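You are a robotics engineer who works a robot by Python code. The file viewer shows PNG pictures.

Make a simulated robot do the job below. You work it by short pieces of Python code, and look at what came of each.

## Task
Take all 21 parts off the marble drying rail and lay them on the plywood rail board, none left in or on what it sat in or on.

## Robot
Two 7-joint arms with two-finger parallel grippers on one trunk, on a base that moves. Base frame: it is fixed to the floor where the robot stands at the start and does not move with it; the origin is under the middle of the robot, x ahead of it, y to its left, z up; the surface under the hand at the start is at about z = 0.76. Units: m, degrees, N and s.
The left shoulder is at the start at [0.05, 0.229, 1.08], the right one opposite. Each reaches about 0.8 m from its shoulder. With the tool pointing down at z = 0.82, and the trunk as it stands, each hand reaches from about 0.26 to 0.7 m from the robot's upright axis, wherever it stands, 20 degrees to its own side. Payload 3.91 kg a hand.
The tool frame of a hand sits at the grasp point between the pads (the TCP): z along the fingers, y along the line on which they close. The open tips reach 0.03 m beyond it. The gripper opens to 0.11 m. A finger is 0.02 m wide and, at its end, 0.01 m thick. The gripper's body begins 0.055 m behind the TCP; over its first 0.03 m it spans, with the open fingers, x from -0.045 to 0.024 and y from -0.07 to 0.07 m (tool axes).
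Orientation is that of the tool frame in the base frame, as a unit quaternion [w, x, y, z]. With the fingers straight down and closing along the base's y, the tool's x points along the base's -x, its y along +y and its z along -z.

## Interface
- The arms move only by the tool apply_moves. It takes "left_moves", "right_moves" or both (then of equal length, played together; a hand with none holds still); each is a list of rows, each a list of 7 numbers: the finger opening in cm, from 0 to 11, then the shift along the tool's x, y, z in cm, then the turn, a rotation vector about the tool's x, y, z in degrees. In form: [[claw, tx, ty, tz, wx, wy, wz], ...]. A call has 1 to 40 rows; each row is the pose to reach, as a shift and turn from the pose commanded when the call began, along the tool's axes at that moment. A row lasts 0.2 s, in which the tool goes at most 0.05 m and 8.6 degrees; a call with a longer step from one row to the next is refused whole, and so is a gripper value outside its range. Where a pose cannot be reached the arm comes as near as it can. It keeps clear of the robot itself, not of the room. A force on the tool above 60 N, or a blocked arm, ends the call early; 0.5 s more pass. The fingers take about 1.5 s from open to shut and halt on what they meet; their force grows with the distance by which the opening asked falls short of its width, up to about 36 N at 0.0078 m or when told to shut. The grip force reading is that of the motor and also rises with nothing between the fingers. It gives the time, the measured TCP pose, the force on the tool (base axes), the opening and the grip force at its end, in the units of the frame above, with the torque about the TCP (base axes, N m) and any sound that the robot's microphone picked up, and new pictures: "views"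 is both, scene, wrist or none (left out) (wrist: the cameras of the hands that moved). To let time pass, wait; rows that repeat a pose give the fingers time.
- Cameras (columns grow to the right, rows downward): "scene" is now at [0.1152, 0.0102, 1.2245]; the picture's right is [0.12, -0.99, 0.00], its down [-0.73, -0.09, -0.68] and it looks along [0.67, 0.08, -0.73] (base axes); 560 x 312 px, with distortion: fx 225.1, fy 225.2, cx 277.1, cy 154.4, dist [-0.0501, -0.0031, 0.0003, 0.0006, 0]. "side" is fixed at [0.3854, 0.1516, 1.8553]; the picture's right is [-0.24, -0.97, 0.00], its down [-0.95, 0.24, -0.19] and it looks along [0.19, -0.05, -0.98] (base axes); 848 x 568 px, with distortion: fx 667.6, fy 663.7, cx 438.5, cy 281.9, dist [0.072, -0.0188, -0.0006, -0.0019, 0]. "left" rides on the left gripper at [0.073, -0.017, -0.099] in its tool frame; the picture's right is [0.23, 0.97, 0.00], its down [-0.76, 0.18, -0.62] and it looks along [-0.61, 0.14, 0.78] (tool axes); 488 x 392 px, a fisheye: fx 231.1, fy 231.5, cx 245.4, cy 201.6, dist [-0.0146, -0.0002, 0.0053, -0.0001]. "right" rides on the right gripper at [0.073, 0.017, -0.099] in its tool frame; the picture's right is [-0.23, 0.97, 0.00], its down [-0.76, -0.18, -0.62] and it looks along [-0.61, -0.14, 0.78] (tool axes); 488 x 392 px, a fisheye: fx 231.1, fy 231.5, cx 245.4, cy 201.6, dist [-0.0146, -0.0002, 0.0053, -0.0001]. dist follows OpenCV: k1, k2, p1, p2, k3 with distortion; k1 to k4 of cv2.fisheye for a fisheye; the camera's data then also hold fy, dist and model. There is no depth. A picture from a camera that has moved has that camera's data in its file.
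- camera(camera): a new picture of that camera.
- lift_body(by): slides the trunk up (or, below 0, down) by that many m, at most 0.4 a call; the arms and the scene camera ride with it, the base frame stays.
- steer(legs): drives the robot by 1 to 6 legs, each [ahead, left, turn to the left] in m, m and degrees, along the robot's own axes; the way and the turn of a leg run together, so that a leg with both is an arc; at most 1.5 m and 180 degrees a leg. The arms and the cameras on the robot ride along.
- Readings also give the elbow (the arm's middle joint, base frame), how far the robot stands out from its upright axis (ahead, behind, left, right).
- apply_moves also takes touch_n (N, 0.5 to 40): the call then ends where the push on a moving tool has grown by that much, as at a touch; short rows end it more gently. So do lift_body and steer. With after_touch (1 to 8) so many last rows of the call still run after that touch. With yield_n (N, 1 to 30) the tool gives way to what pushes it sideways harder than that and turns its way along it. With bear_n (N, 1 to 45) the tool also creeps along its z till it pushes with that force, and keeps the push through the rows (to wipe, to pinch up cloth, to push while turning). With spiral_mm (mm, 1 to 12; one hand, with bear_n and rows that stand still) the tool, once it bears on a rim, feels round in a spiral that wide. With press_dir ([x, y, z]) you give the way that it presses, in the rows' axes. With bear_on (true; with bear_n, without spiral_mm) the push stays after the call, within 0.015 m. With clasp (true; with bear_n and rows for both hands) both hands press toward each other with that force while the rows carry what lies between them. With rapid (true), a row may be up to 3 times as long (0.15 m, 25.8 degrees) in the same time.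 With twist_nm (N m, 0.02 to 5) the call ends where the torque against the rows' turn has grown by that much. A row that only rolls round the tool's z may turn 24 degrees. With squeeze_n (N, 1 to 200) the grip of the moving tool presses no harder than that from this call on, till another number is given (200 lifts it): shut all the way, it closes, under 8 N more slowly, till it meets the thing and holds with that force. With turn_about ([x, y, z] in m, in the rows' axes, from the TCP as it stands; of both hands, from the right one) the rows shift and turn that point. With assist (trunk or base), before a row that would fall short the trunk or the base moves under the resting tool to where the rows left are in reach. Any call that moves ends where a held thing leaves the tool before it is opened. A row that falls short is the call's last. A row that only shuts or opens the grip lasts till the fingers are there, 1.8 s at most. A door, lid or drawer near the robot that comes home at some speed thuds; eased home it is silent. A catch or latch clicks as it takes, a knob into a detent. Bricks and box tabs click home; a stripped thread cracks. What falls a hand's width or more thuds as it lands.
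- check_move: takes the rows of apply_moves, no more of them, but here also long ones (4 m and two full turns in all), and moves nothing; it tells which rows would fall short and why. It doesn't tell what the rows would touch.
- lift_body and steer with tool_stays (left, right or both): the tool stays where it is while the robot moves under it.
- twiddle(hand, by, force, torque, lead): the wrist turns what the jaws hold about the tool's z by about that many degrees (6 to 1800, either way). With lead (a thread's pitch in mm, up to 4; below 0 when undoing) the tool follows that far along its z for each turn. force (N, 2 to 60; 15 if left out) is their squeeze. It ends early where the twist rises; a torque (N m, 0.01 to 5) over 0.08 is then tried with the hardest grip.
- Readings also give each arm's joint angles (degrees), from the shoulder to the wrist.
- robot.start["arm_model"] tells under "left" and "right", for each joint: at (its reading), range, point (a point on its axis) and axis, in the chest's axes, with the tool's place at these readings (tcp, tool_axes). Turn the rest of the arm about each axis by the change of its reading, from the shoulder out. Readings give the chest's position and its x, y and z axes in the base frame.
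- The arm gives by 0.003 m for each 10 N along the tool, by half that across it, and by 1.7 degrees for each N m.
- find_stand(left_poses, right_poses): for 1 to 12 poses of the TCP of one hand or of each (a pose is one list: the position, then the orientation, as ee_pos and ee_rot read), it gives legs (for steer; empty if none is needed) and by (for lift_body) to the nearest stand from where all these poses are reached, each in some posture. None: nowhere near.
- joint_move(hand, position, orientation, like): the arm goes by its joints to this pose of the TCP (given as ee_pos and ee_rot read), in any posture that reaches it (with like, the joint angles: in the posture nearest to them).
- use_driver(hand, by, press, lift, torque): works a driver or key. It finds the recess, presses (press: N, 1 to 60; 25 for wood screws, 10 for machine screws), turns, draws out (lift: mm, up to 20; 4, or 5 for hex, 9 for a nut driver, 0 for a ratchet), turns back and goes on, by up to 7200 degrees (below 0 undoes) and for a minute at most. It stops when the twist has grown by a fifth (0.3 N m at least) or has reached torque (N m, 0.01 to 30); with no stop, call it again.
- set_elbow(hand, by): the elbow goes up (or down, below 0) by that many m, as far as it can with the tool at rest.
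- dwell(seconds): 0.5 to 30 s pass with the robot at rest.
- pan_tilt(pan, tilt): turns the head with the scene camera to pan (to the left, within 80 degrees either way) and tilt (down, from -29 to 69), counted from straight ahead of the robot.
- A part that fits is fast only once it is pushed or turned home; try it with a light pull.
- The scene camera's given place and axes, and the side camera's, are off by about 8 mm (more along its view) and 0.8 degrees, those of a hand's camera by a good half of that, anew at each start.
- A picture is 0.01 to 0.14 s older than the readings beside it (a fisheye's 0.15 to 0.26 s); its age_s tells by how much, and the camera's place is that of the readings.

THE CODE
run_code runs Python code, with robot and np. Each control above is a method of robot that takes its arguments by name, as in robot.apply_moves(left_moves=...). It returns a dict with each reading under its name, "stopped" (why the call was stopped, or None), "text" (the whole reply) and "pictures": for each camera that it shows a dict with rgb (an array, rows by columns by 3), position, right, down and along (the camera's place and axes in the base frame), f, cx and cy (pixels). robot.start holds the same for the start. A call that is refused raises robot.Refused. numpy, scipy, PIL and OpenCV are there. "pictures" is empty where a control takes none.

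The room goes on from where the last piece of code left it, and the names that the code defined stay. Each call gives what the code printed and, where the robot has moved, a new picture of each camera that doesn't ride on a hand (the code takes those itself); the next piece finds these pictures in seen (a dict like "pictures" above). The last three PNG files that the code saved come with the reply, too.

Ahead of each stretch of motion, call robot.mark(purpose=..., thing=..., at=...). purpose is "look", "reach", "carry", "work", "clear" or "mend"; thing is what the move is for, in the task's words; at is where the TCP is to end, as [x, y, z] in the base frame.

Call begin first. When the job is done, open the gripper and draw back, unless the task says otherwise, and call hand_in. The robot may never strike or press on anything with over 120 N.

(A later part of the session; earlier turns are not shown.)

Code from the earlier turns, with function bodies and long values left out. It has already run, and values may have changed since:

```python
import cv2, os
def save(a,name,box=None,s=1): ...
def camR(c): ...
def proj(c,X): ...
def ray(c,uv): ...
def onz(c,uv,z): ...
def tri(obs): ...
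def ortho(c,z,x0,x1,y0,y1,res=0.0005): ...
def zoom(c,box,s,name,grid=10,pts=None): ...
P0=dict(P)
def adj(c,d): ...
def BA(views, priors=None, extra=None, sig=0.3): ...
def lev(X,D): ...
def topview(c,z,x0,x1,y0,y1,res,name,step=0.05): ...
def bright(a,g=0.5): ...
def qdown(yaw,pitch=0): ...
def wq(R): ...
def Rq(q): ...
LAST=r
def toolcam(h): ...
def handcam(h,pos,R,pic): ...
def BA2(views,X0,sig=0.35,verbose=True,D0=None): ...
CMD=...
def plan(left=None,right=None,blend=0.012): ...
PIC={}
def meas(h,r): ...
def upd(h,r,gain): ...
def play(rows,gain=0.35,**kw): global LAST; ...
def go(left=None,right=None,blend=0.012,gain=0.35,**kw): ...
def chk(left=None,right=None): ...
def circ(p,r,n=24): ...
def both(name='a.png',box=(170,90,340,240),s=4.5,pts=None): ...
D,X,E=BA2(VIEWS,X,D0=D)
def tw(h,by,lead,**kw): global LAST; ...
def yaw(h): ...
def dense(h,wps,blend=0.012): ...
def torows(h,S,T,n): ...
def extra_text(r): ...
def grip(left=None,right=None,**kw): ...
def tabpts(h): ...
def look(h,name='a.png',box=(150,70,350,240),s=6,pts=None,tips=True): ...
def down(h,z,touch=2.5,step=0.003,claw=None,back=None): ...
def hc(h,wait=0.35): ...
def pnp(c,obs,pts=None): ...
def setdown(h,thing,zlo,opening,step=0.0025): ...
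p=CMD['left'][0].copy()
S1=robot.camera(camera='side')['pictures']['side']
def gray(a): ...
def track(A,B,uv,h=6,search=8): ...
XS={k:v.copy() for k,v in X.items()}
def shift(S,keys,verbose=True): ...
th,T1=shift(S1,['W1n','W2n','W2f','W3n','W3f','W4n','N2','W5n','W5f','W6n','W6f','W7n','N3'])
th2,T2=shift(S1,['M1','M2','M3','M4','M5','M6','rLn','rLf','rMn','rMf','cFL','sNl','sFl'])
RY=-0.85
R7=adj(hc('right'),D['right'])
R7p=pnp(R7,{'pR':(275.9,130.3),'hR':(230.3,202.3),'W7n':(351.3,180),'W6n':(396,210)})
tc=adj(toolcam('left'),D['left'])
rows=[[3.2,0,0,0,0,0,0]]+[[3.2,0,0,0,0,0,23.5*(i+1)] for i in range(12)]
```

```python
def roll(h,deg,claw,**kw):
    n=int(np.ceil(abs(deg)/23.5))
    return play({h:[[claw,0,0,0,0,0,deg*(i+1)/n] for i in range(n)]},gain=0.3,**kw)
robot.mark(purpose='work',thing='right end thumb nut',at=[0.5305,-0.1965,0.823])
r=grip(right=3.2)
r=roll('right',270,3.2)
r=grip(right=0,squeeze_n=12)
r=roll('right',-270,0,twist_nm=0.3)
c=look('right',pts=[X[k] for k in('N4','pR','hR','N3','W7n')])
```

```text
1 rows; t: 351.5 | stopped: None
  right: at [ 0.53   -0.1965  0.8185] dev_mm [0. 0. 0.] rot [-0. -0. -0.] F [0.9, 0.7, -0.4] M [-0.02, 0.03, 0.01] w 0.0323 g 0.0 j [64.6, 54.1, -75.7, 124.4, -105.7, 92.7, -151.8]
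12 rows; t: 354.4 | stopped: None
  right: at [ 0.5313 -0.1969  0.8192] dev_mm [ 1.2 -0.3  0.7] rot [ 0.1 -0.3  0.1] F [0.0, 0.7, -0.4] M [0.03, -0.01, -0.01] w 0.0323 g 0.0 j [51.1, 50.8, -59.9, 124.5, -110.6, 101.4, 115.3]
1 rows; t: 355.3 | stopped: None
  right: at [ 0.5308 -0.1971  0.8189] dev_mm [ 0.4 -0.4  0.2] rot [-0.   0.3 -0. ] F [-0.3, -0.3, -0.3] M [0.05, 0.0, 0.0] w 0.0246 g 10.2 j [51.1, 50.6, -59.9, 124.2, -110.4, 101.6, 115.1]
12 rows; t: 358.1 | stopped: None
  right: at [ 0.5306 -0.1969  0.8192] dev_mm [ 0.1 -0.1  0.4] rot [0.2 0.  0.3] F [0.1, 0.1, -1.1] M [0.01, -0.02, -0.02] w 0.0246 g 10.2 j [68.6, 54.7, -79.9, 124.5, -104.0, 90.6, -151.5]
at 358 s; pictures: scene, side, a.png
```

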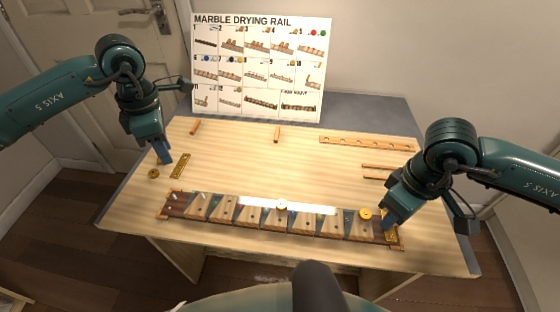

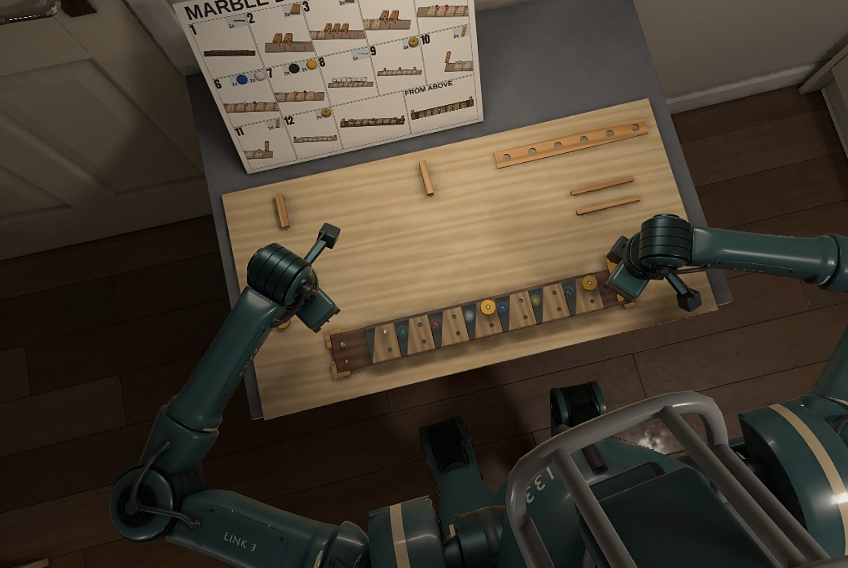

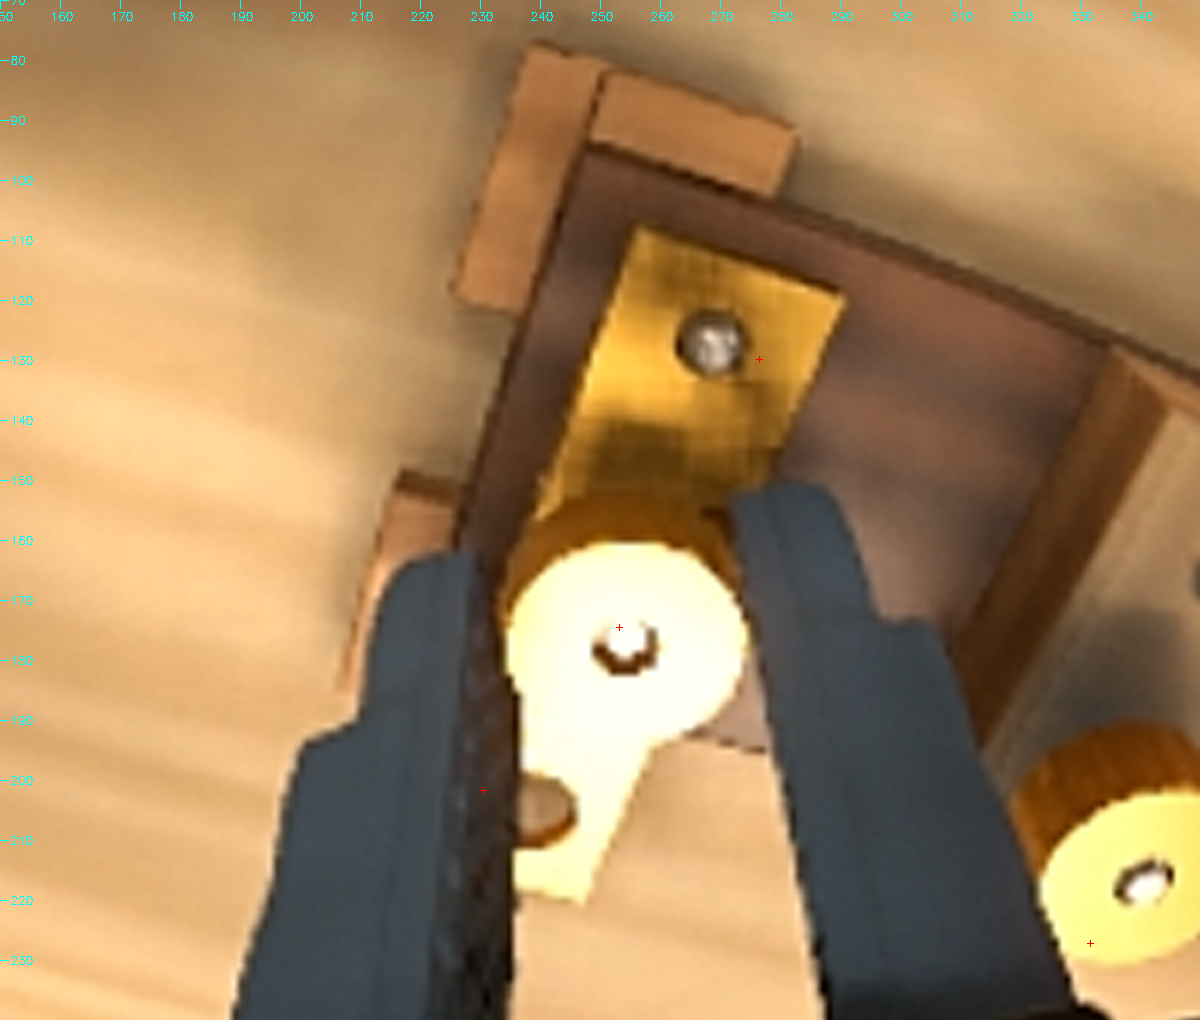

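```python
def stroke(h,deg=270,op=3.2):
    grip(**{h:op});roll(h,deg,op);grip(**{h:0},squeeze_n=12);return roll(h,-deg,0,twist_nm=0.3)
def pull(h,dz=0.022,touch=2.0):
    p0,R0,c=CMD[h];st=[0.001,0.002,0.003,0.0045,0.007]+list(np.arange(0.011,dz,0.005))+[dz]
    return play({h:[[c]+[float(x) for x in R0.inv().apply([0,0,s])*100]+[0,0,0] for s in st]},touch_n=touch)
for i in range(2):
    r=stroke('right');assert not r['stopped']
r=pull('right')
c=look('right',pts=[X[k] for k in('N4','pR','hR','N3','W7n')])
```

```text
1 rows; t: 358.7 | stopped: None
  right: at [ 0.5306 -0.1969  0.8192] dev_mm [ 0.1 -0.1  0.3] rot [0.1 0.  0.2] F [-0.4, -0.6, -0.2] M [-0.03, -0.04, 0.02] w 0.0323 g 0.1 j [68.6, 54.7, -79.9, 124.5, -104.0, 90.6, -151.5]
12 rows; t: 361.6 | stopped: None
  right: at [ 0.5308 -0.197   0.8177] dev_mm [ 0.2 -0.1 -1.3] rot [ 0.1 -0.1 -0.4] F [0.0, -0.2, 0.2] M [0.02, -0.01, 0.03] w 0.0323 g 0.0 j [50.8, 50.8, -59.8, 124.4, -110.6, 101.2, 115.3]
1 rows; t: 362.5 | stopped: None
  right: at [ 0.5313 -0.1961  0.8176] dev_mm [ 0.6  0.8 -1. ] rot [ 0.1 -0.   0.2] F [0.0, 0.7, -0.4] M [-0.01, 0.03, -0.01] w 0.0235 g 9.7 j [50.8, 50.8, -59.8, 124.4, -110.6, 101.2, 115.0]
12 rows; t: 365.3 | stopped: None
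  right: at [ 0.5315 -0.1961  0.8195] dev_mm [0.7 0.5 1.2] rot [-0.2  0.   0.3] F [0.1, -0.1, 3.5] M [-0.02, -0.01, -0.03] w 0.0236 g 10.2 j [68.5, 54.5, -80.1, 124.4, -104.4, 90.7, -151.5]
1 rows; t: 365.9 | stopped: None
  right: at [ 0.531  -0.1971  0.8178] dev_mm [-0.  -0.6 -0.8] rot [-0.2  0.1 -0.3] F [-0.1, -0.4, 0.0] M [0.0, 0.01, -0.04] w 0.0324 g 0.0 j [68.4, 54.5, -80.2, 124.3, -104.6, 90.6, -151.1]
12 rows; t: 368.9 | stopped: None
  right: at [ 0.53   -0.197   0.8179] dev_mm [-1.1 -0.3 -0.5] rot [ 0.2 -0.1  0.1] F [1.1, 0.3, 0.3] M [0.01, 0.0, -0.02] w 0.0324 g 0.0 j [51.0, 50.8, -60.1, 124.4, -110.6, 101.2, 115.1]
1 rows; t: 369.8 | stopped: None
  right: at [ 0.5299 -0.1969  0.818 ] dev_mm [-0.9 -0.1 -0.2] rot [ 0.1 -0.1 -0.1] F [0.3, 0.1, 0.5] M [0.03, -0.01, -0.01] w 0.024 g 9.4 j [51.1, 50.8, -60.1, 124.4, -110.6, 101.2, 115.3]
12 rows; t: 372.7 | stopped: None
  right: at [ 0.5311 -0.1969  0.8181] dev_mm [ 0.7 -0.1 -0.1] rot [-0.1  0.1  0.5] F [-0.4, -0.3, 0.1] M [-0.01, -0.04, -0.01] w 0.024 g 9.3 j [68.4, 54.6, -80.2, 124.4, -104.5, 90.4, -151.7]
9 rows; t: 374.8 | stopped: None
  right: at [ 0.5309 -0.1965  0.8399] dev_mm [ 0.2  0.3 -0.3] rot [-0. -0. -0.] F [-0.6, -0.1, 0.1] M [-0.03, 0.02, 0.0] w 0.024 g 9.7 j [70.6, 54.7, -78.3, 125.4, -101.4, 92.8, -150.9]
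at 375 s; pictures: scene, side, a.png
```

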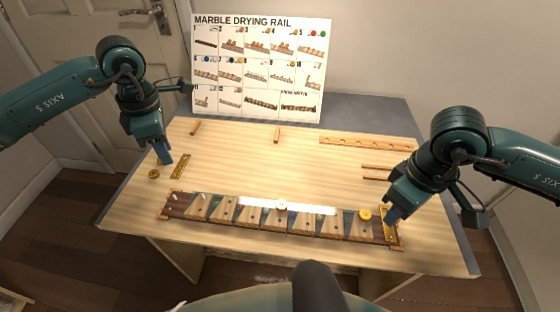

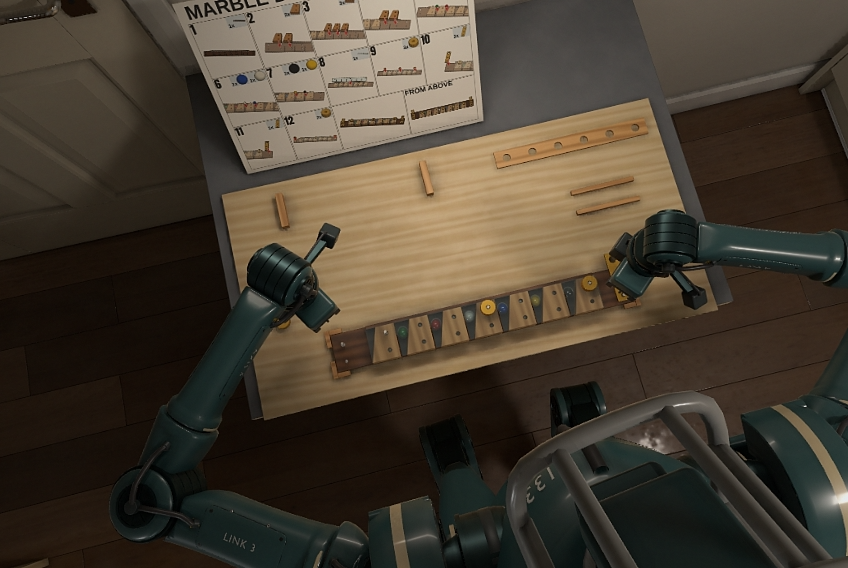

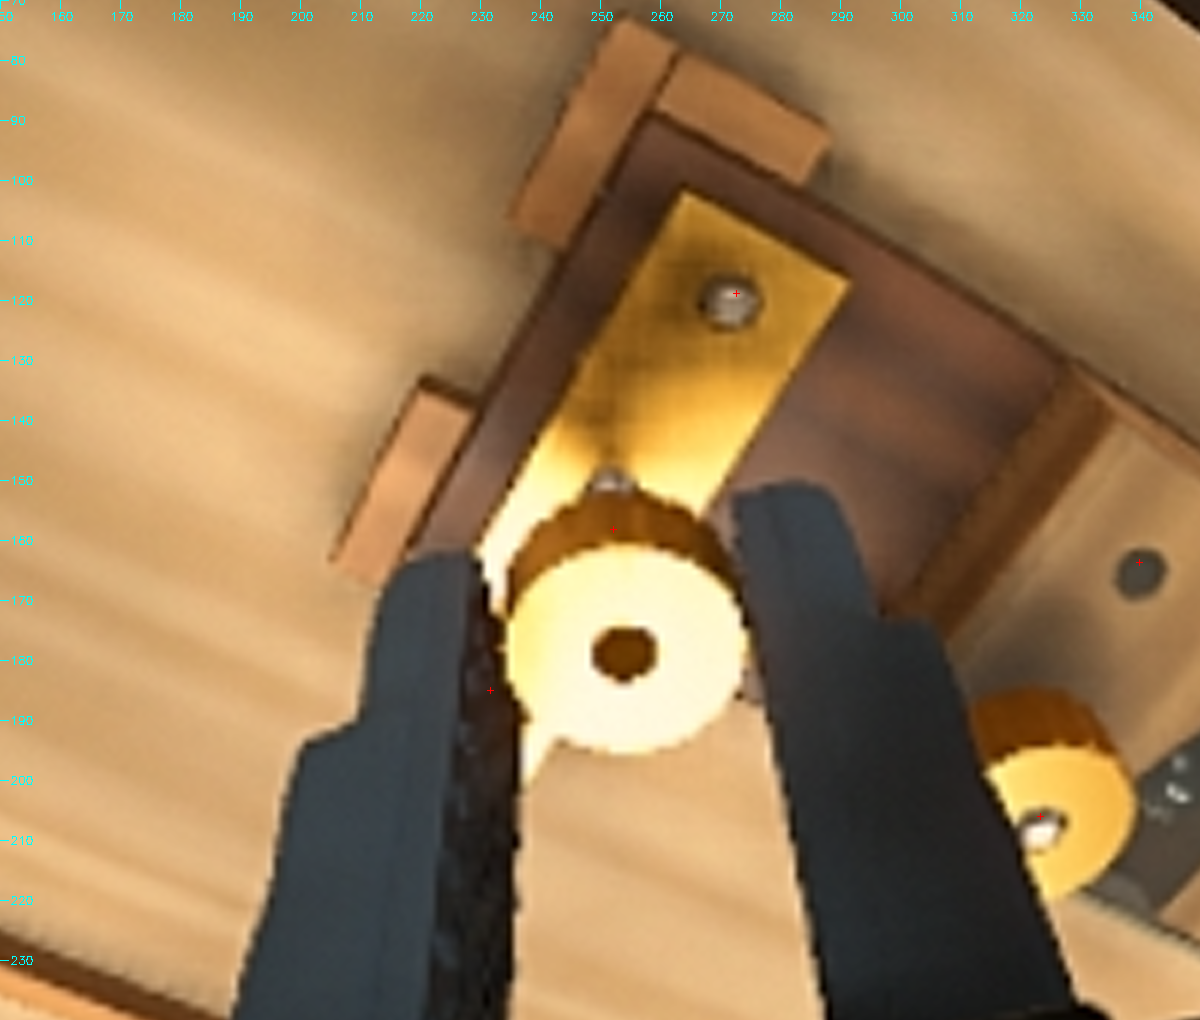

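```python
robot.mark(purpose='carry',thing='right end thumb nut',at=[0.59,-0.305,0.802])
r=go(right=[([0.555,-0.24,0.842],qdown(22),None),([0.59,-0.305,0.83],qdown(2),None),([0.59,-0.305,0.809],qdown(RY),None,0.6)])
setdown('right','right end thumb nut',0.795,3.2)
tx,ty=X['N4'][0]+0.002,X['N4'][1]
robot.mark(purpose='reach',thing='right brass tab',at=[tx,ty,0.808])
p=CMD['right'][0].copy()
r=go(right=[(p+[0,0,0.038],None,None,0.7),([tx,ty,0.843],qdown(RY),None),([tx,ty,0.817],None,None,0.5)])
c=look('right',pts=[X[k] for k in('N4','pR','hR','N3','W7n')])
```

```text
8 rows; t: 376.7 | stopped: None
  right: at [ 0.5892 -0.3051  0.8092] dev_mm [-0.8 -0.1  0.2] rot [0.1 0.1 0. ] F [0.2, 0.2, 0.3] M [-0.07, 0.02, -0.02] w 0.024 g 9.6 j [65.9, 64.5, -75.7, 109.3, -102.0, 86.2, -135.2]
6 rows; t: 378.4 | stopped in row 6 (right hand): the force on the tool changed by as much as was asked; the commanded pose now lies on the row's line, as far along as the tool got | stopped: stopped in row 6 (right hand): the force on the tool changed by as much as was asked; the commanded pose now lies on the row's line, as far along as the tool got
  right: at [ 0.5896 -0.3052  0.7997] dev_mm [-0.1 -0.1  4.7] rot [ 0.1 -0.   0.2] F [-0.4, -0.7, -1.1] M [-0.01, 0.03, 0.0] w 0.024 g 9.4 j [65.0, 64.1, -76.1, 108.9, -102.9, 85.2, -135.2]
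1 rows; t: 379.2 | stopped: None
  right: at [ 0.5897 -0.3057  0.8005] dev_mm [ 0.  -0.5  0.8] rot [-0.  -0.  -0.3] F [-0.5, 0.0, -0.5] M [-0.03, 0.02, 0.01] w 0.0324 g 0.0 j [65.0, 64.1, -76.1, 108.8, -102.9, 85.2, -135.0]
7 rows; t: 381.0 | stopped: None
  right: at [ 0.5334 -0.1966  0.8172] dev_mm [0.4 0.3 0.2] rot [-0.1 -0.  -0.3] F [-0.6, 0.1, 0.5] M [-0.02, 0.01, 0.0] w 0.0324 g 0.0 j [65.3, 54.0, -76.7, 123.9, -105.8, 92.2, -110.9]
at 381 s; pictures: scene, side, a.png
```

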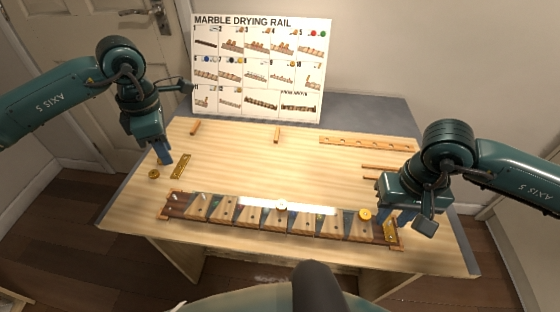

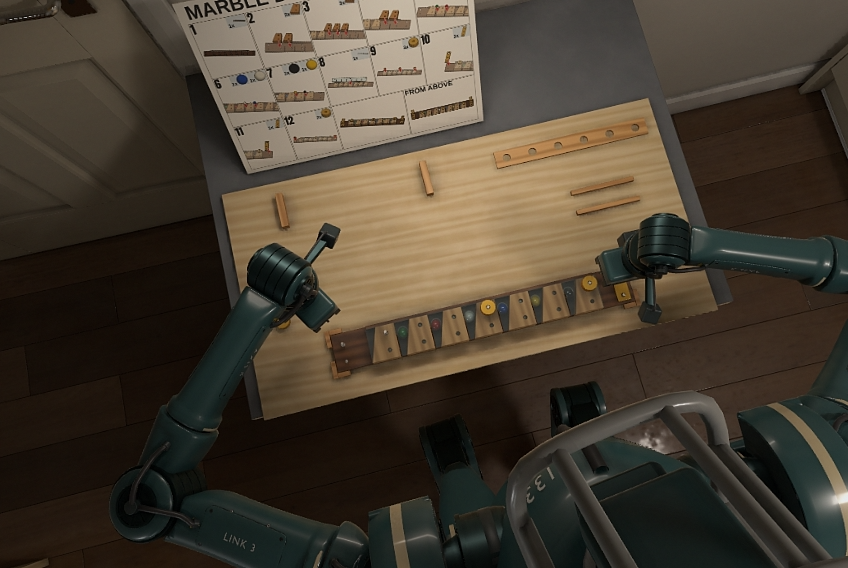

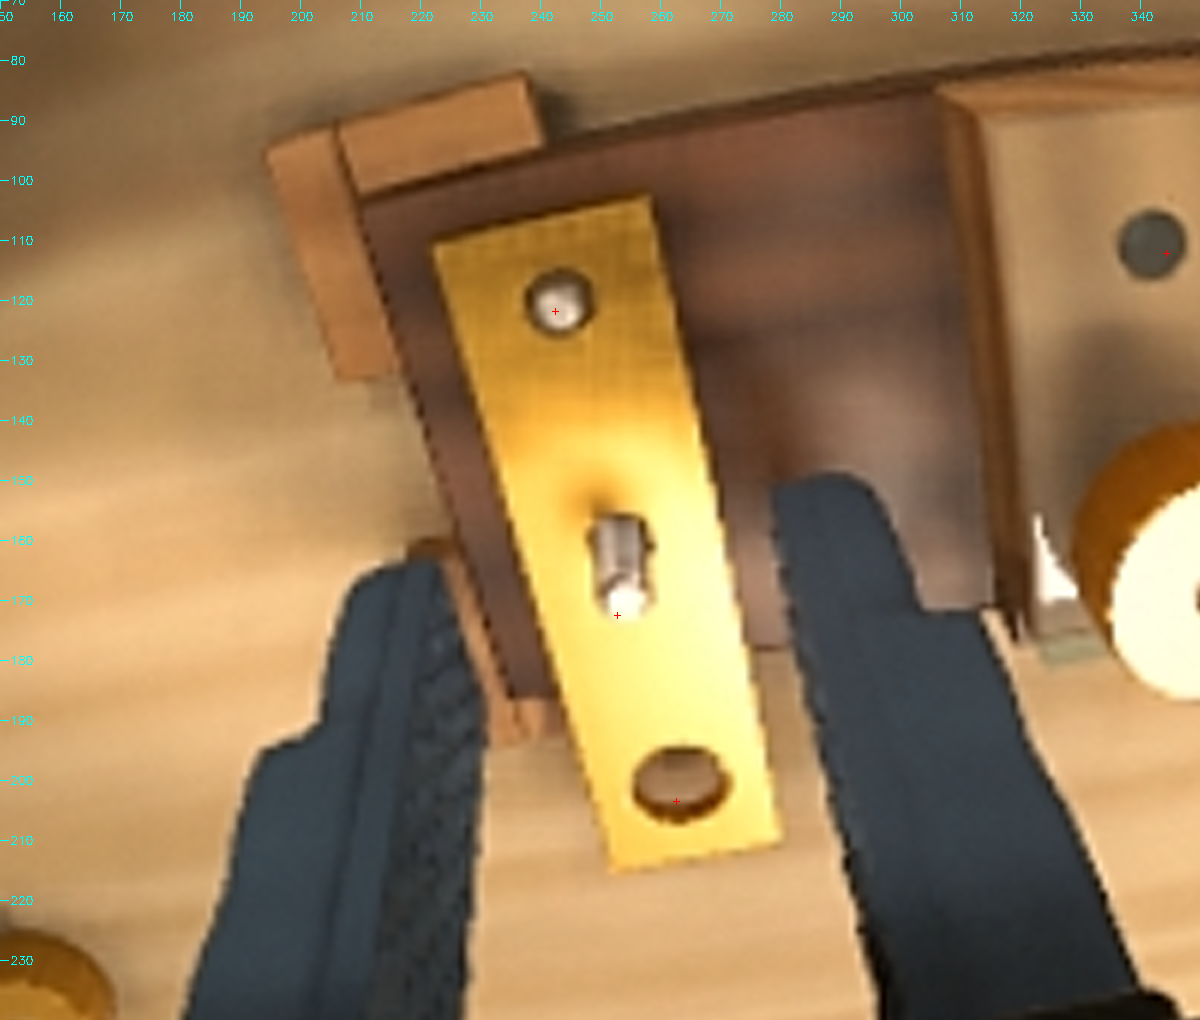

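```python
r=down('right',0.804,step=0.002);assert r['stopped']
r=grip(right=0,squeeze_n=20);assert 0.018<r['right_gripper_width']<0.024
robot.mark(purpose='carry',thing='right brass tab',at=[0.612,-0.228,0.798])
p=CMD['right'][0].copy()
r=go(right=[(p+[0,0,0.024],None,None,0.12)],touch_n=6);assert not r['stopped'] and r['right_gripper_width']>0.018
r=go(right=[([0.57,-0.212,0.842],qdown(-30),None),([0.612,-0.228,0.83],qdown(-84),None),([0.612,-0.228,0.805],qdown(-90),None,0.6)])
setdown('right','right brass tab',0.792,3.3)
robot.mark(purpose='reach',thing='right cover thumb nut',at=[X['N3'][0],X['N3'][1],0.8345])
p=CMD['right'][0].copy();n=X['N3']
r=go(right=[(p+[0,0,0.035],None,None,0.7),([0.56,-0.17,0.866],qdown(-108),None),([n[0],n[1],0.864],qdown(-118),None),([n[0],n[1],0.85],qdown(-120),None,0.3)])
c=look('right',pts=np.vstack([circ(X['N3'],0.012)]+[X[k] for k in('N4','pR','W7n','W6n','W6f')]))
th,T=shift(robot.camera(camera='side')['pictures']['side'],['W2n','W2f','W3n','W3f','W4n','N2','W5n','W5f'],False)
```

```text
7 rows; t: 382.9 | stopped in row 7 (right hand): the force on the tool changed by as much as was asked; the commanded pose now lies on the row's line, as far along as the tool got | stopped: stopped in row 7 (right hand): the force on the tool changed by as much as was asked; the commanded pose now lies on the row's line, as far along as the tool got
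  right: at [ 0.5329 -0.1974  0.8084] dev_mm [-0.2 -0.6  4.4] rot [-0.  -0.  -0.2] F [-0.4, 0.4, 0.4] M [-0.01, 0.03, -0.01] w 0.0323 g 0.0 j [64.4, 53.8, -77.3, 123.4, -107.0, 91.3, -111.1]
1 rows; t: 384.0 | stopped: None
  right: at [ 0.5328 -0.1971  0.8085] dev_mm [-0.1  0.3  0.1] rot [0.1 0.  0. ] F [-0.4, 0.3, 0.7] M [-0.03, 0.0, -0.02] w 0.0214 g 20.9 j [64.4, 53.8, -77.3, 123.4, -106.9, 91.3, -111.0]
5 rows; t: 385.5 | stopped: None
  right: at [ 0.5332 -0.197   0.833 ] dev_mm [0.3 0.2 0.6] rot [ 0.   0.1 -0.1] F [-0.7, 0.8, -0.7] M [-0.02, 0.0, 0.0] w 0.0213 g 21.8 j [66.8, 54.0, -75.3, 124.6, -103.5, 94.0, -110.5]
14 rows; t: 388.7 | stopped: None
  right: at [ 0.6124 -0.2266  0.8037] dev_mm [ 0.4  1.4 -1.3] rot [ 0.1 -0.  -0.2] F [-0.5, 0.0, -0.5] M [0.03, -0.04, -0.02] w 0.0213 g 20.9 j [62.1, 49.7, -70.0, 105.5, -107.5, 92.8, -37.6]
6 rows; t: 390.2 | stopped in row 5 (right hand): the force on the tool changed by as much as was asked; the commanded pose now lies on the row's line, as far along as the tool got | stopped: stopped in row 5 (right hand): the force on the tool changed by as much as was asked; the commanded pose now lies on the row's line, as far along as the tool got
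  right: at [ 0.613  -0.227   0.7991] dev_mm [0.8 0.5 7.1] rot [-0.1  0.   0. ] F [-0.6, 0.4, 0.1] M [-0.05, 0.03, -0.03] w 0.0213 g 20.9 j [61.6, 49.6, -70.3, 105.1, -108.0, 92.2, -37.9]
1 rows; t: 390.8 | stopped: None
  right: at [ 0.6122 -0.2273  0.7984] dev_mm [-0.8 -0.2 -0.7] rot [0.1 0.  0. ] F [0.0, 0.2, 0.3] M [0.0, 0.03, 0.06] w 0.0331 g 0.0 j [61.6, 49.7, -70.2, 105.3, -108.0, 92.2, -37.8]
8 rows; t: 392.9 | stopped: None
  right: at [ 0.53   -0.1392  0.8508] dev_mm [-1.7  1.2  0.8] rot [-0.3 -0.1  0.3] F [-0.7, 0.2, 0.5] M [0.03, 0.02, 0.02] w 0.0331 g 0.1 j [66.6, 42.3, -72.0, 123.3, -103.5, 101.0, 16.7]
n 8 turn -0.19144247398060724 shift [0.3663 4.6864] res 0.08490817456115185
at 393 s; pictures: scene, side, a.png
```

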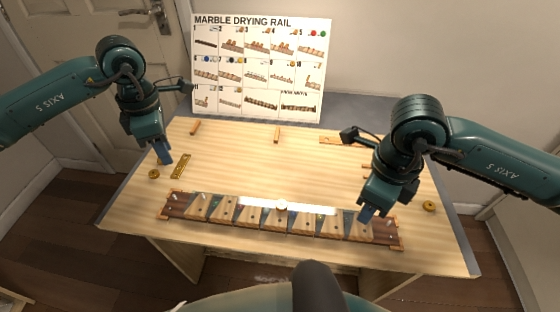

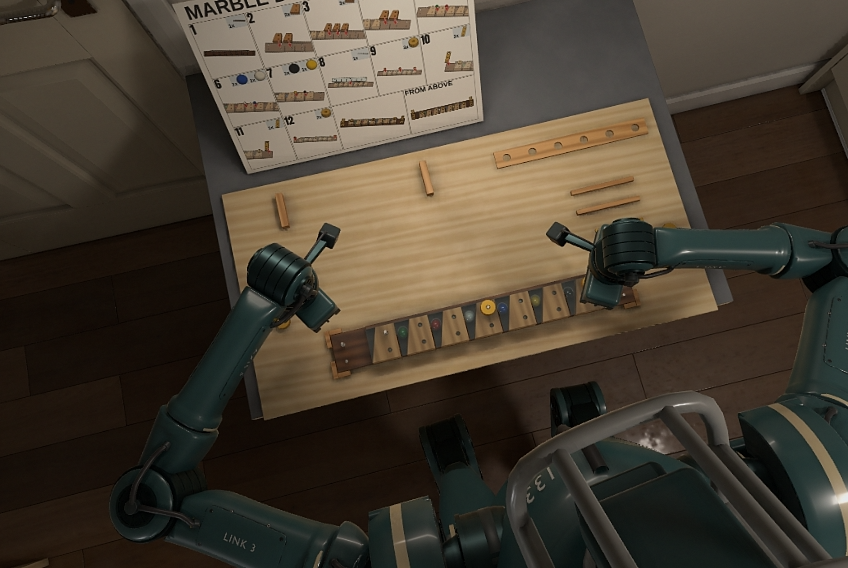

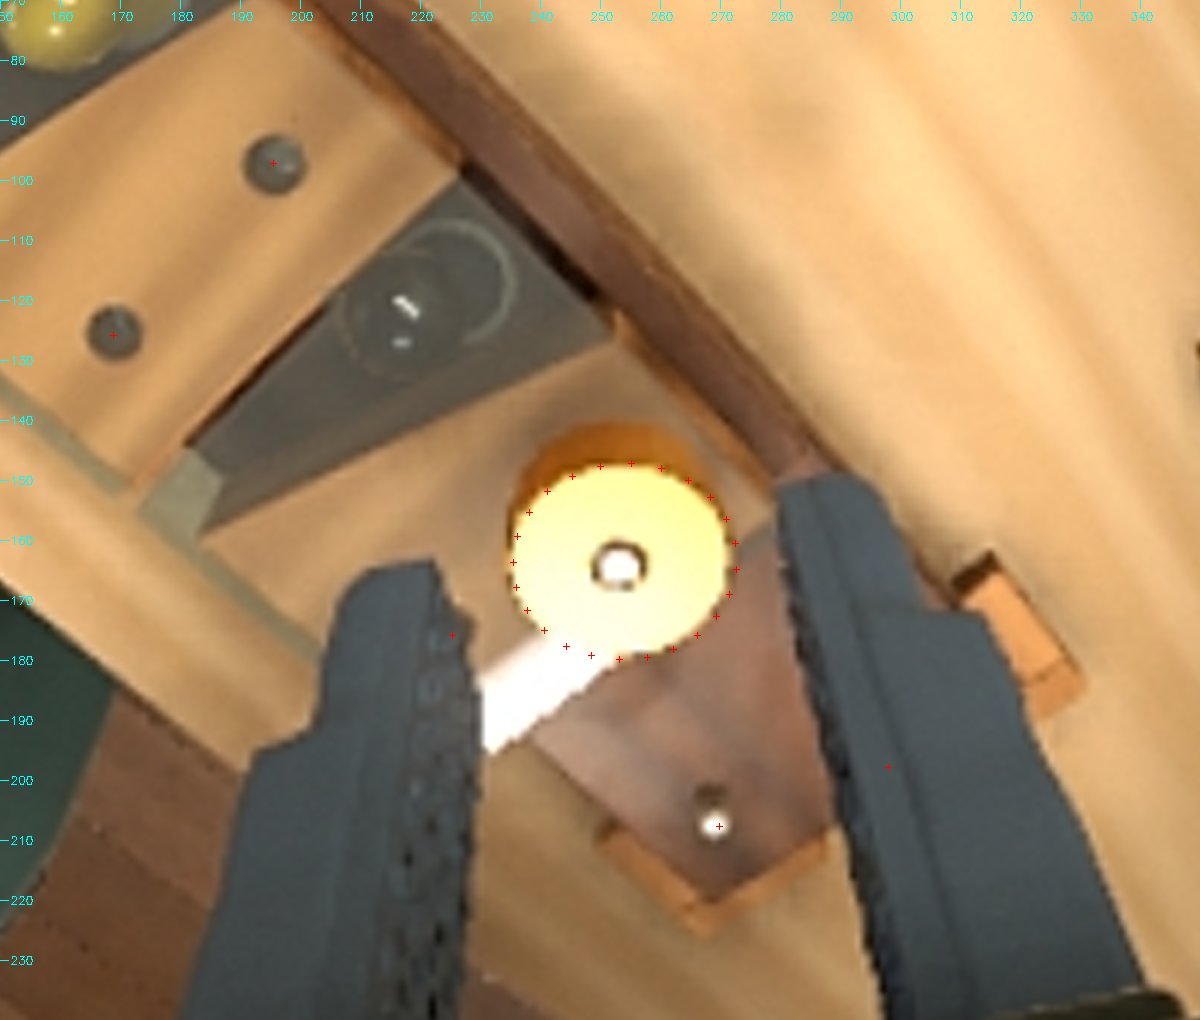

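```python
n=X['N3']
r=go(right=[([n[0],n[1],0.8365],qdown(-120),None,0.4)])
robot.mark(purpose='work',thing='right cover thumb nut',at=[n[0],n[1],0.8365])
r=grip(right=0,squeeze_n=18)
tc=adj(toolcam('right'),D['right']);tc['rgb']=PIC['right']['rgb']
zoom(tc,(200,130,310,220),8,'a.png',pts=proj(tc,np.vstack([circ([0,0,CMD['right'][0][2]-n[2]],0.012),[0,0,CMD['right'][0][2]-n[2]]])))
F=np.array(r['right_contact_force'])
if np.linalg.norm(F[:2])<4: r=roll('right',-155,0,twist_nm=0.6)
```

```text
2 rows; t: 393.6 | stopped: None
  right: at [ 0.5318 -0.1395  0.8357] dev_mm [ 0.1  0.9 -0.8] rot [-0.3 -0.1 -0.2] F [-0.5, 0.2, 0.3] M [0.01, 0.0, -0.01] w 0.0331 g 0.0 j [65.1, 42.3, -73.2, 122.5, -105.7, 99.5, 16.4]
1 rows; t: 394.6 | stopped: None
  right: at [ 0.5322 -0.1399  0.8364] dev_mm [0.5 0.2 0.1] rot [ 0.4  0.1 -0. ] F [-0.5, -0.1, -0.4] M [-0.03, 0.02, 0.02] w 0.0237 g 16.0 j [64.9, 42.7, -72.9, 122.6, -105.6, 99.0, 16.2]
7 rows; t: 396.5 | stopped: None
  right: at [ 0.5318 -0.1412  0.8353] dev_mm [-0.  -1.1 -1. ] rot [0.  0.2 0.4] F [-2.8, 0.2, 0.4] M [-0.02, 0.01, -0.03] w 0.0236 g 15.8 j [73.5, 44.0, -82.5, 122.5, -101.8, 93.0, -137.7]
at 396 s; pictures: scene, side, a.png
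```

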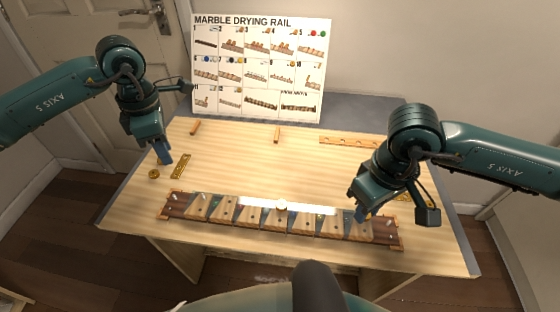

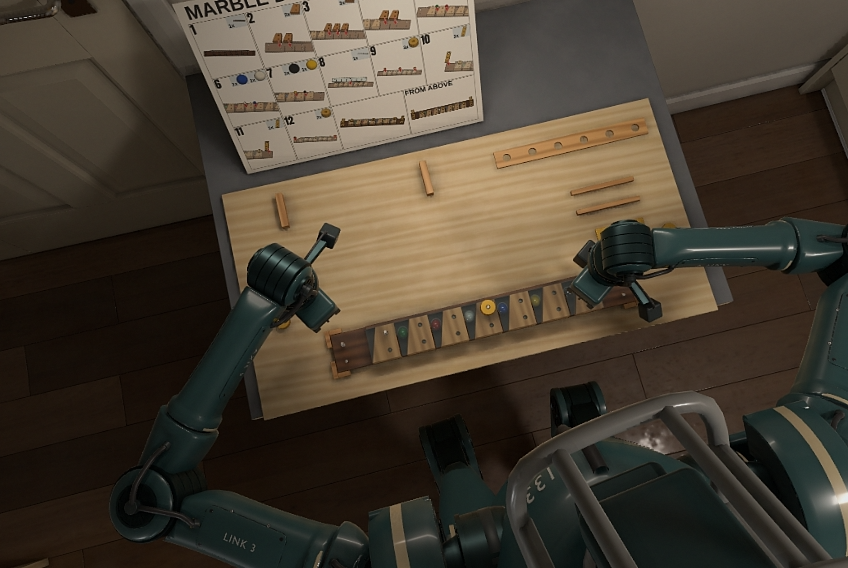

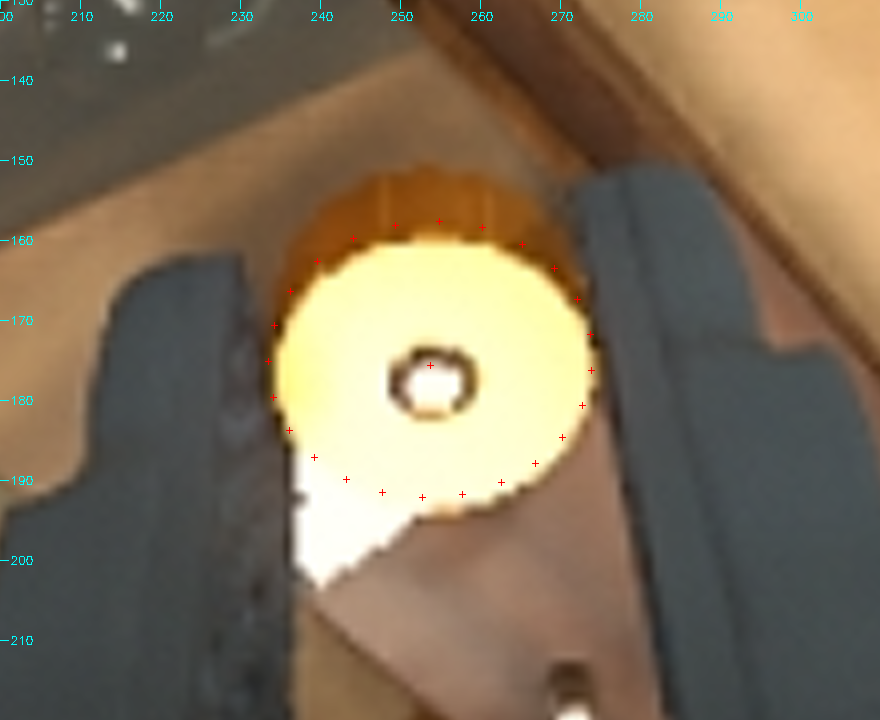

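```python
import io,contextlib
def quiet(f,*a,**k):
    with contextlib.redirect_stdout(io.StringIO()): return f(*a,**k)
def unscrew(h,n):
    for i in range(n):
        r=quiet(stroke,h);F=np.array(r[h+'_contact_force'])
        print(i,r['t'],F,r[h+'_moment'],r[h+'_gripper_width'],np.round(CMD[h][0],4),r[h+'_joint angles'][-1],r['stopped'])
        assert not r['stopped'] and np.linalg.norm(F[:2])<7 and r[h+'_gripper_width']>0.021
unscrew('right',7)
r=pull('right')
c=look('right',pts=[X[k] for k in('N4','pR','W7n','W6n','W6f')])
```

```text
0 403.8 [-0.4 -1.   3.3] [-0.02, 0.04, -0.01] 0.0243 [ 0.5322 -0.1408  0.8362] -136.9 None
1 411.3 [ 0.7 -0.1  2.4] [-0.06, 0.02, -0.02] 0.0237 [ 0.5321 -0.1403  0.8364] -136.8 None
2 418.6 [-0.6  0.   2.9] [0.0, -0.02, -0.03] 0.0242 [ 0.5319 -0.1404  0.8365] -137.3 None
3 425.7 [-2.5  0.5  3.3] [0.0, -0.01, 0.0] 0.0239 [ 0.5317 -0.1406  0.836 ] -137.0 None
4 433.0 [0.2 0.2 0.2] [-0.02, 0.01, 0.03] 0.0244 [ 0.5318 -0.1413  0.836 ] -137.0 None
5 440.3 [-1.  -0.3 -0.4] [0.03, 0.03, -0.02] 0.0236 [ 0.5316 -0.1416  0.8367] -136.9 None
6 447.6 [ 0.7 -0.2  0.5] [0.03, -0.03, 0.01] 0.0243 [ 0.5316 -0.1413  0.8364] -136.9 None
9 rows; t: 448.8 | stopped in row 4 (right hand): the force on the tool changed by as much as was asked; the commanded pose now lies on the row's line, as far along as the tool got | stopped: stopped in row 4 (right hand): the force on the tool changed by as much as was asked; the commanded pose now lies on the row's line, as far along as the tool got
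  right: at [ 0.5309 -0.1413  0.8375] dev_mm [ -0.6  -0.  -20.8] rot [ 0.1 -0.   0. ] F [0.2, 0.1, 0.2] M [0.02, 0.05, -0.04] w 0.0243 g 9.6 j [78.6, 44.6, -87.8, 122.9, -99.9, 89.2, -136.8]
at 449 s; pictures: scene, side, a.png
```

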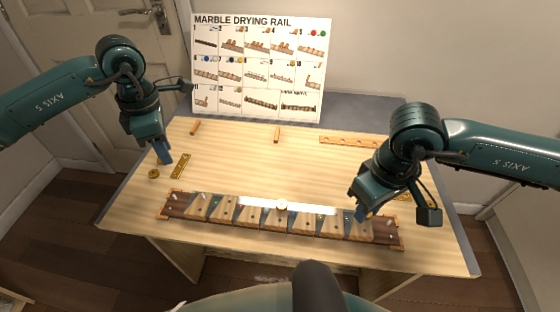

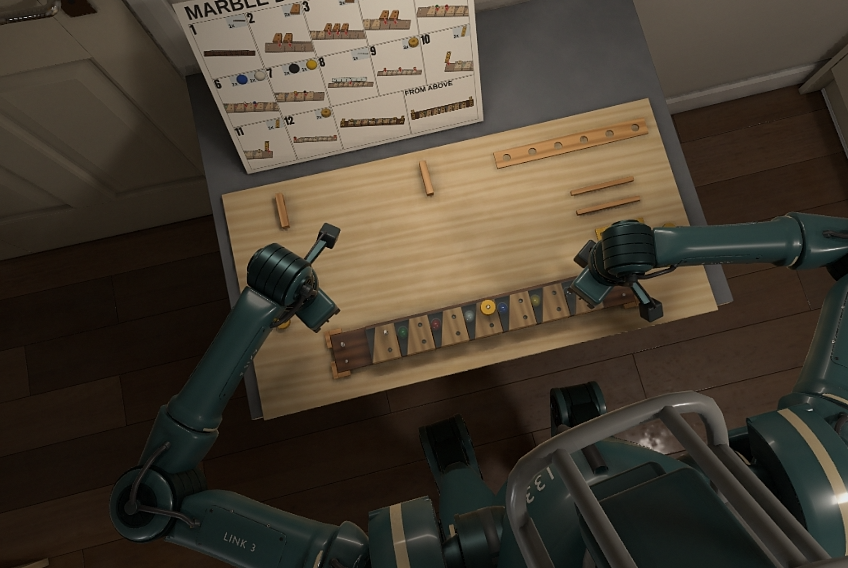

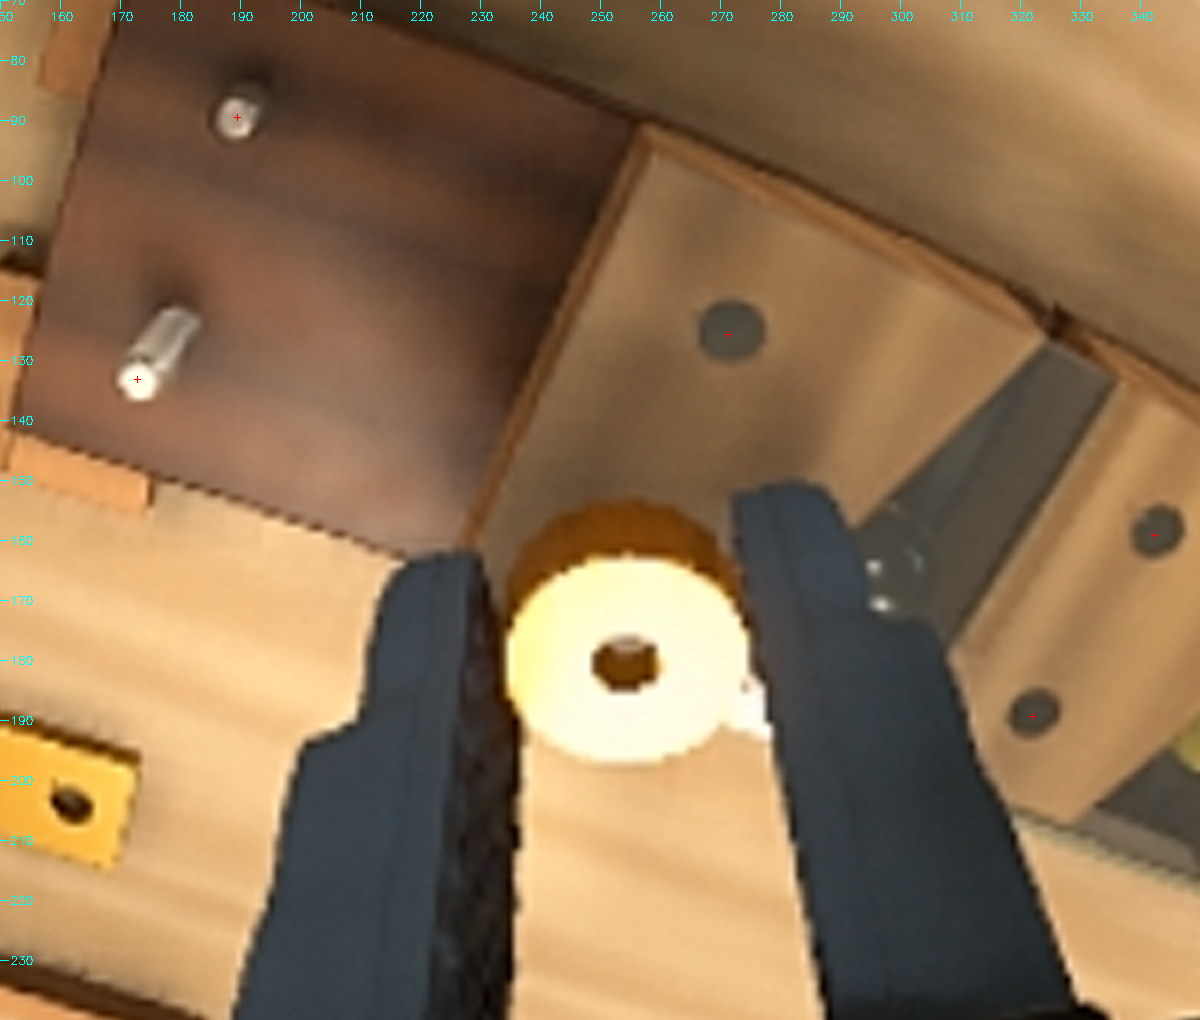

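```python
r=pull('right',touch=4)
c=look('right',pts=[X[k] for k in('N4','pR','W7n','W6n','W6f')])
```

```text
9 rows; t: 450.9 | stopped: None
  right: at [ 0.5321 -0.1414  0.8598] dev_mm [ 1.2 -0.1  0.3] rot [-0.1 -0.   0. ] F [-0.1, -0.6, -1.4] M [0.02, -0.01, -0.02] w 0.0243 g 9.8 j [80.9, 44.7, -85.8, 123.5, -96.6, 91.4, -136.5]
at 451 s; pictures: scene, side, a.png
```

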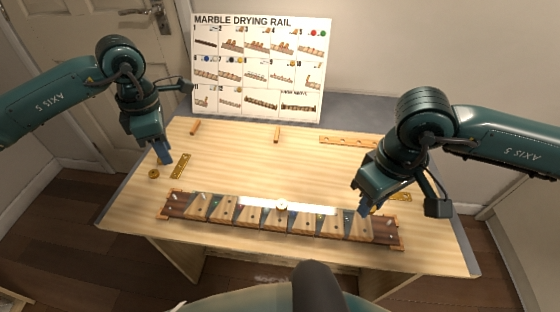

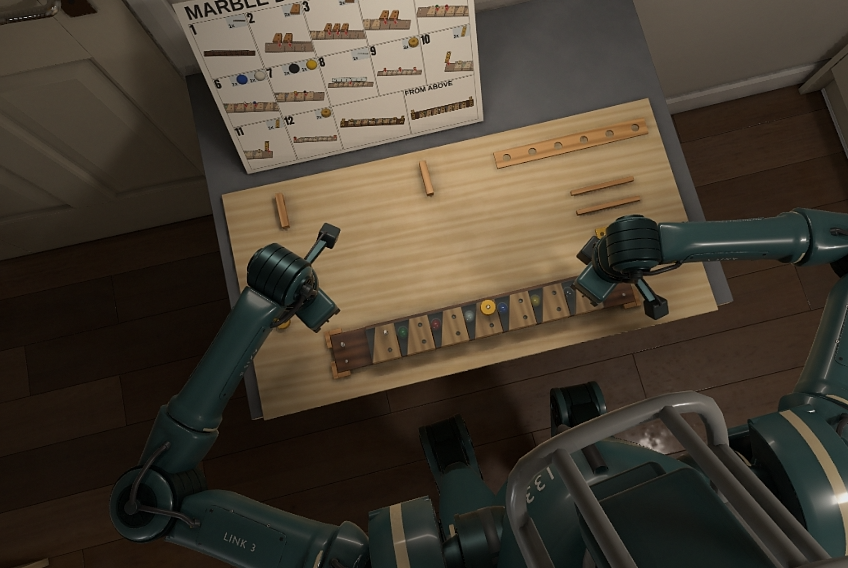

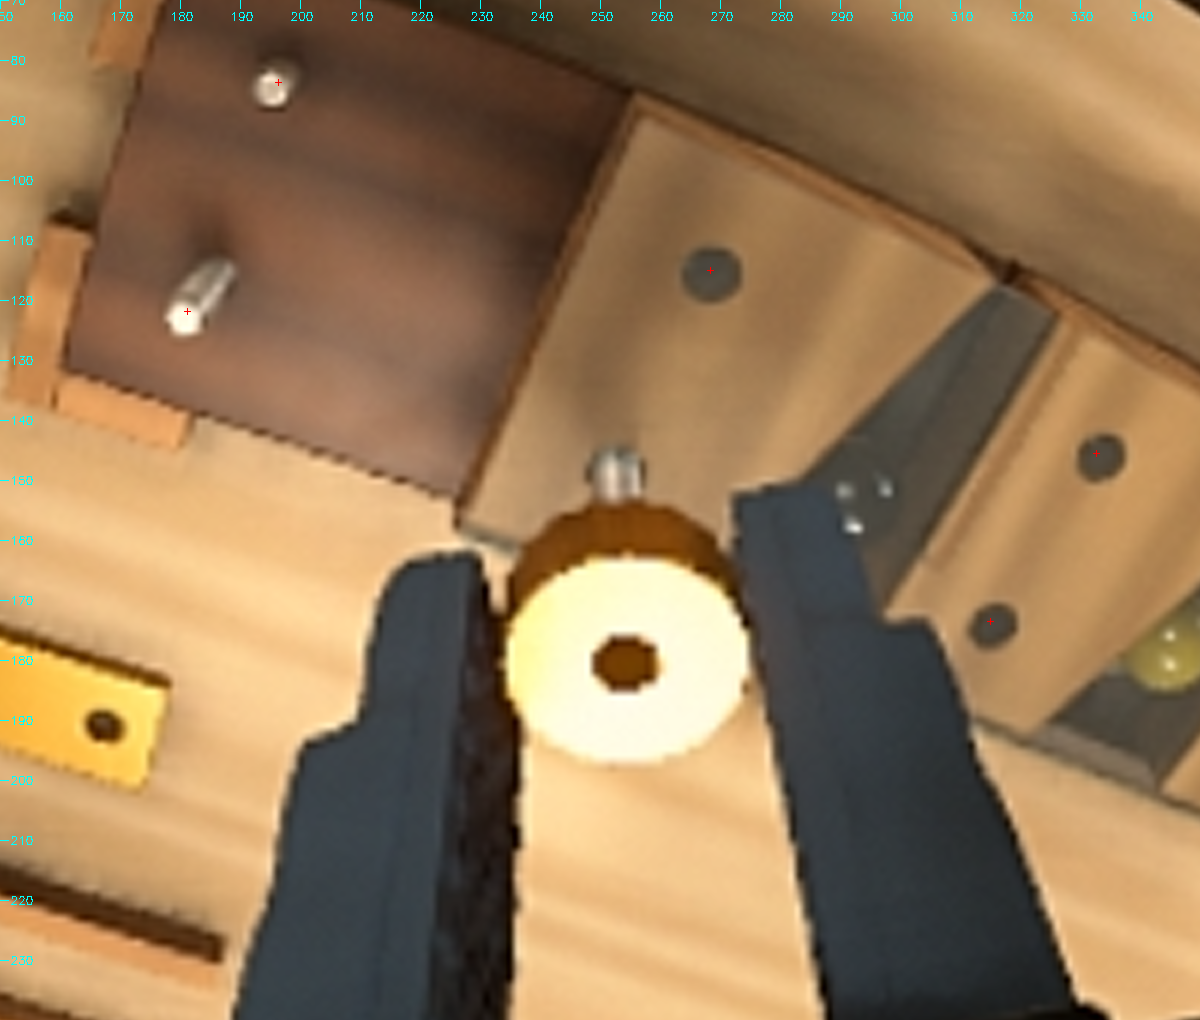

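```python
robot.mark(purpose='carry',thing='right cover thumb nut',at=[0.54,-0.305,0.799])
r=go(right=[([0.536,-0.23,0.858],qdown(0),None),([0.54,-0.305,0.835],qdown(-27),None),([0.54,-0.305,0.806],qdown(-32),None,0.6)])
setdown('right','right cover thumb nut',0.793,3.3)
n=X['N2']
robot.mark(purpose='reach',thing='middle cover thumb nut',at=[n[0],n[1],0.837])
p=CMD['right'][0].copy()
r=go(right=[(p+[0,0,0.035],None,None,0.7),([0.54,-0.22,0.868],qdown(-52),None),([n[0],n[1],0.868],qdown(-113),None),([n[0],n[1],0.85],qdown(-115),None,0.3)])
c=look('right',pts=np.vstack([circ(X['N2'],0.012)]+[X[k] for k in('W4n','W5n','W5f','W3n','W3f')]))
th,T=shift(robot.camera(camera='side')['pictures']['side'],['W2n','W2f','W3n','W3f','W6n','W6f'],False)
```

```text
12 rows; t: 453.7 | stopped: None
  right: at [ 0.5396 -0.3045  0.8061] dev_mm [-0.4  0.5  0.1] rot [-0.1  0.2 -0.2] F [0.1, -0.5, -0.2] M [-0.03, 0.0, 0.0] w 0.0243 g 10.0 j [71.0, 71.6, -84.9, 120.2, -101.7, 82.1, -98.6]
6 rows; t: 455.3 | stopped in row 5 (right hand): the force on the tool changed by as much as was asked; the commanded pose now lies on the row's line, as far along as the tool got | stopped: stopped in row 5 (right hand): the force on the tool changed by as much as was asked; the commanded pose now lies on the row's line, as far along as the tool got
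  right: at [ 0.5403 -0.306   0.7993] dev_mm [ 0.5 -1.2  6.3] rot [-0.2 -0.  -0. ] F [-0.5, -0.1, 0.1] M [0.0, 0.0, 0.0] w 0.0243 g 9.4 j [70.1, 71.4, -85.3, 119.7, -102.5, 81.1, -98.8]
1 rows; t: 455.9 | stopped: None
  right: at [ 0.5403 -0.306   0.7993] dev_mm [ 0.  -0.   0.1] rot [ 0. -0. -0.] F [0.5, 0.1, 0.6] M [-0.02, -0.02, -0.01] w 0.0332 g 0.0 j [70.1, 71.4, -85.3, 119.7, -102.5, 81.1, -98.8]
15 rows; t: 459.2 | stopped: None
  right: at [0.5334 0.0288 0.8491] dev_mm [-0.8  1.4 -0.9] rot [-0.3 -0.1 -0.2] F [-0.2, 0.2, -0.2] M [-0.01, -0.02, -0.06] w 0.0332 g 0.1 j [76.2, 11.3, -83.4, 104.0, -102.4, 97.1, 26.4]
n 5 turn -0.1360058525324957 shift [0.5423 4.661 ] res 0.10258837732669487
at 459 s; pictures: scene, side, a.png
```

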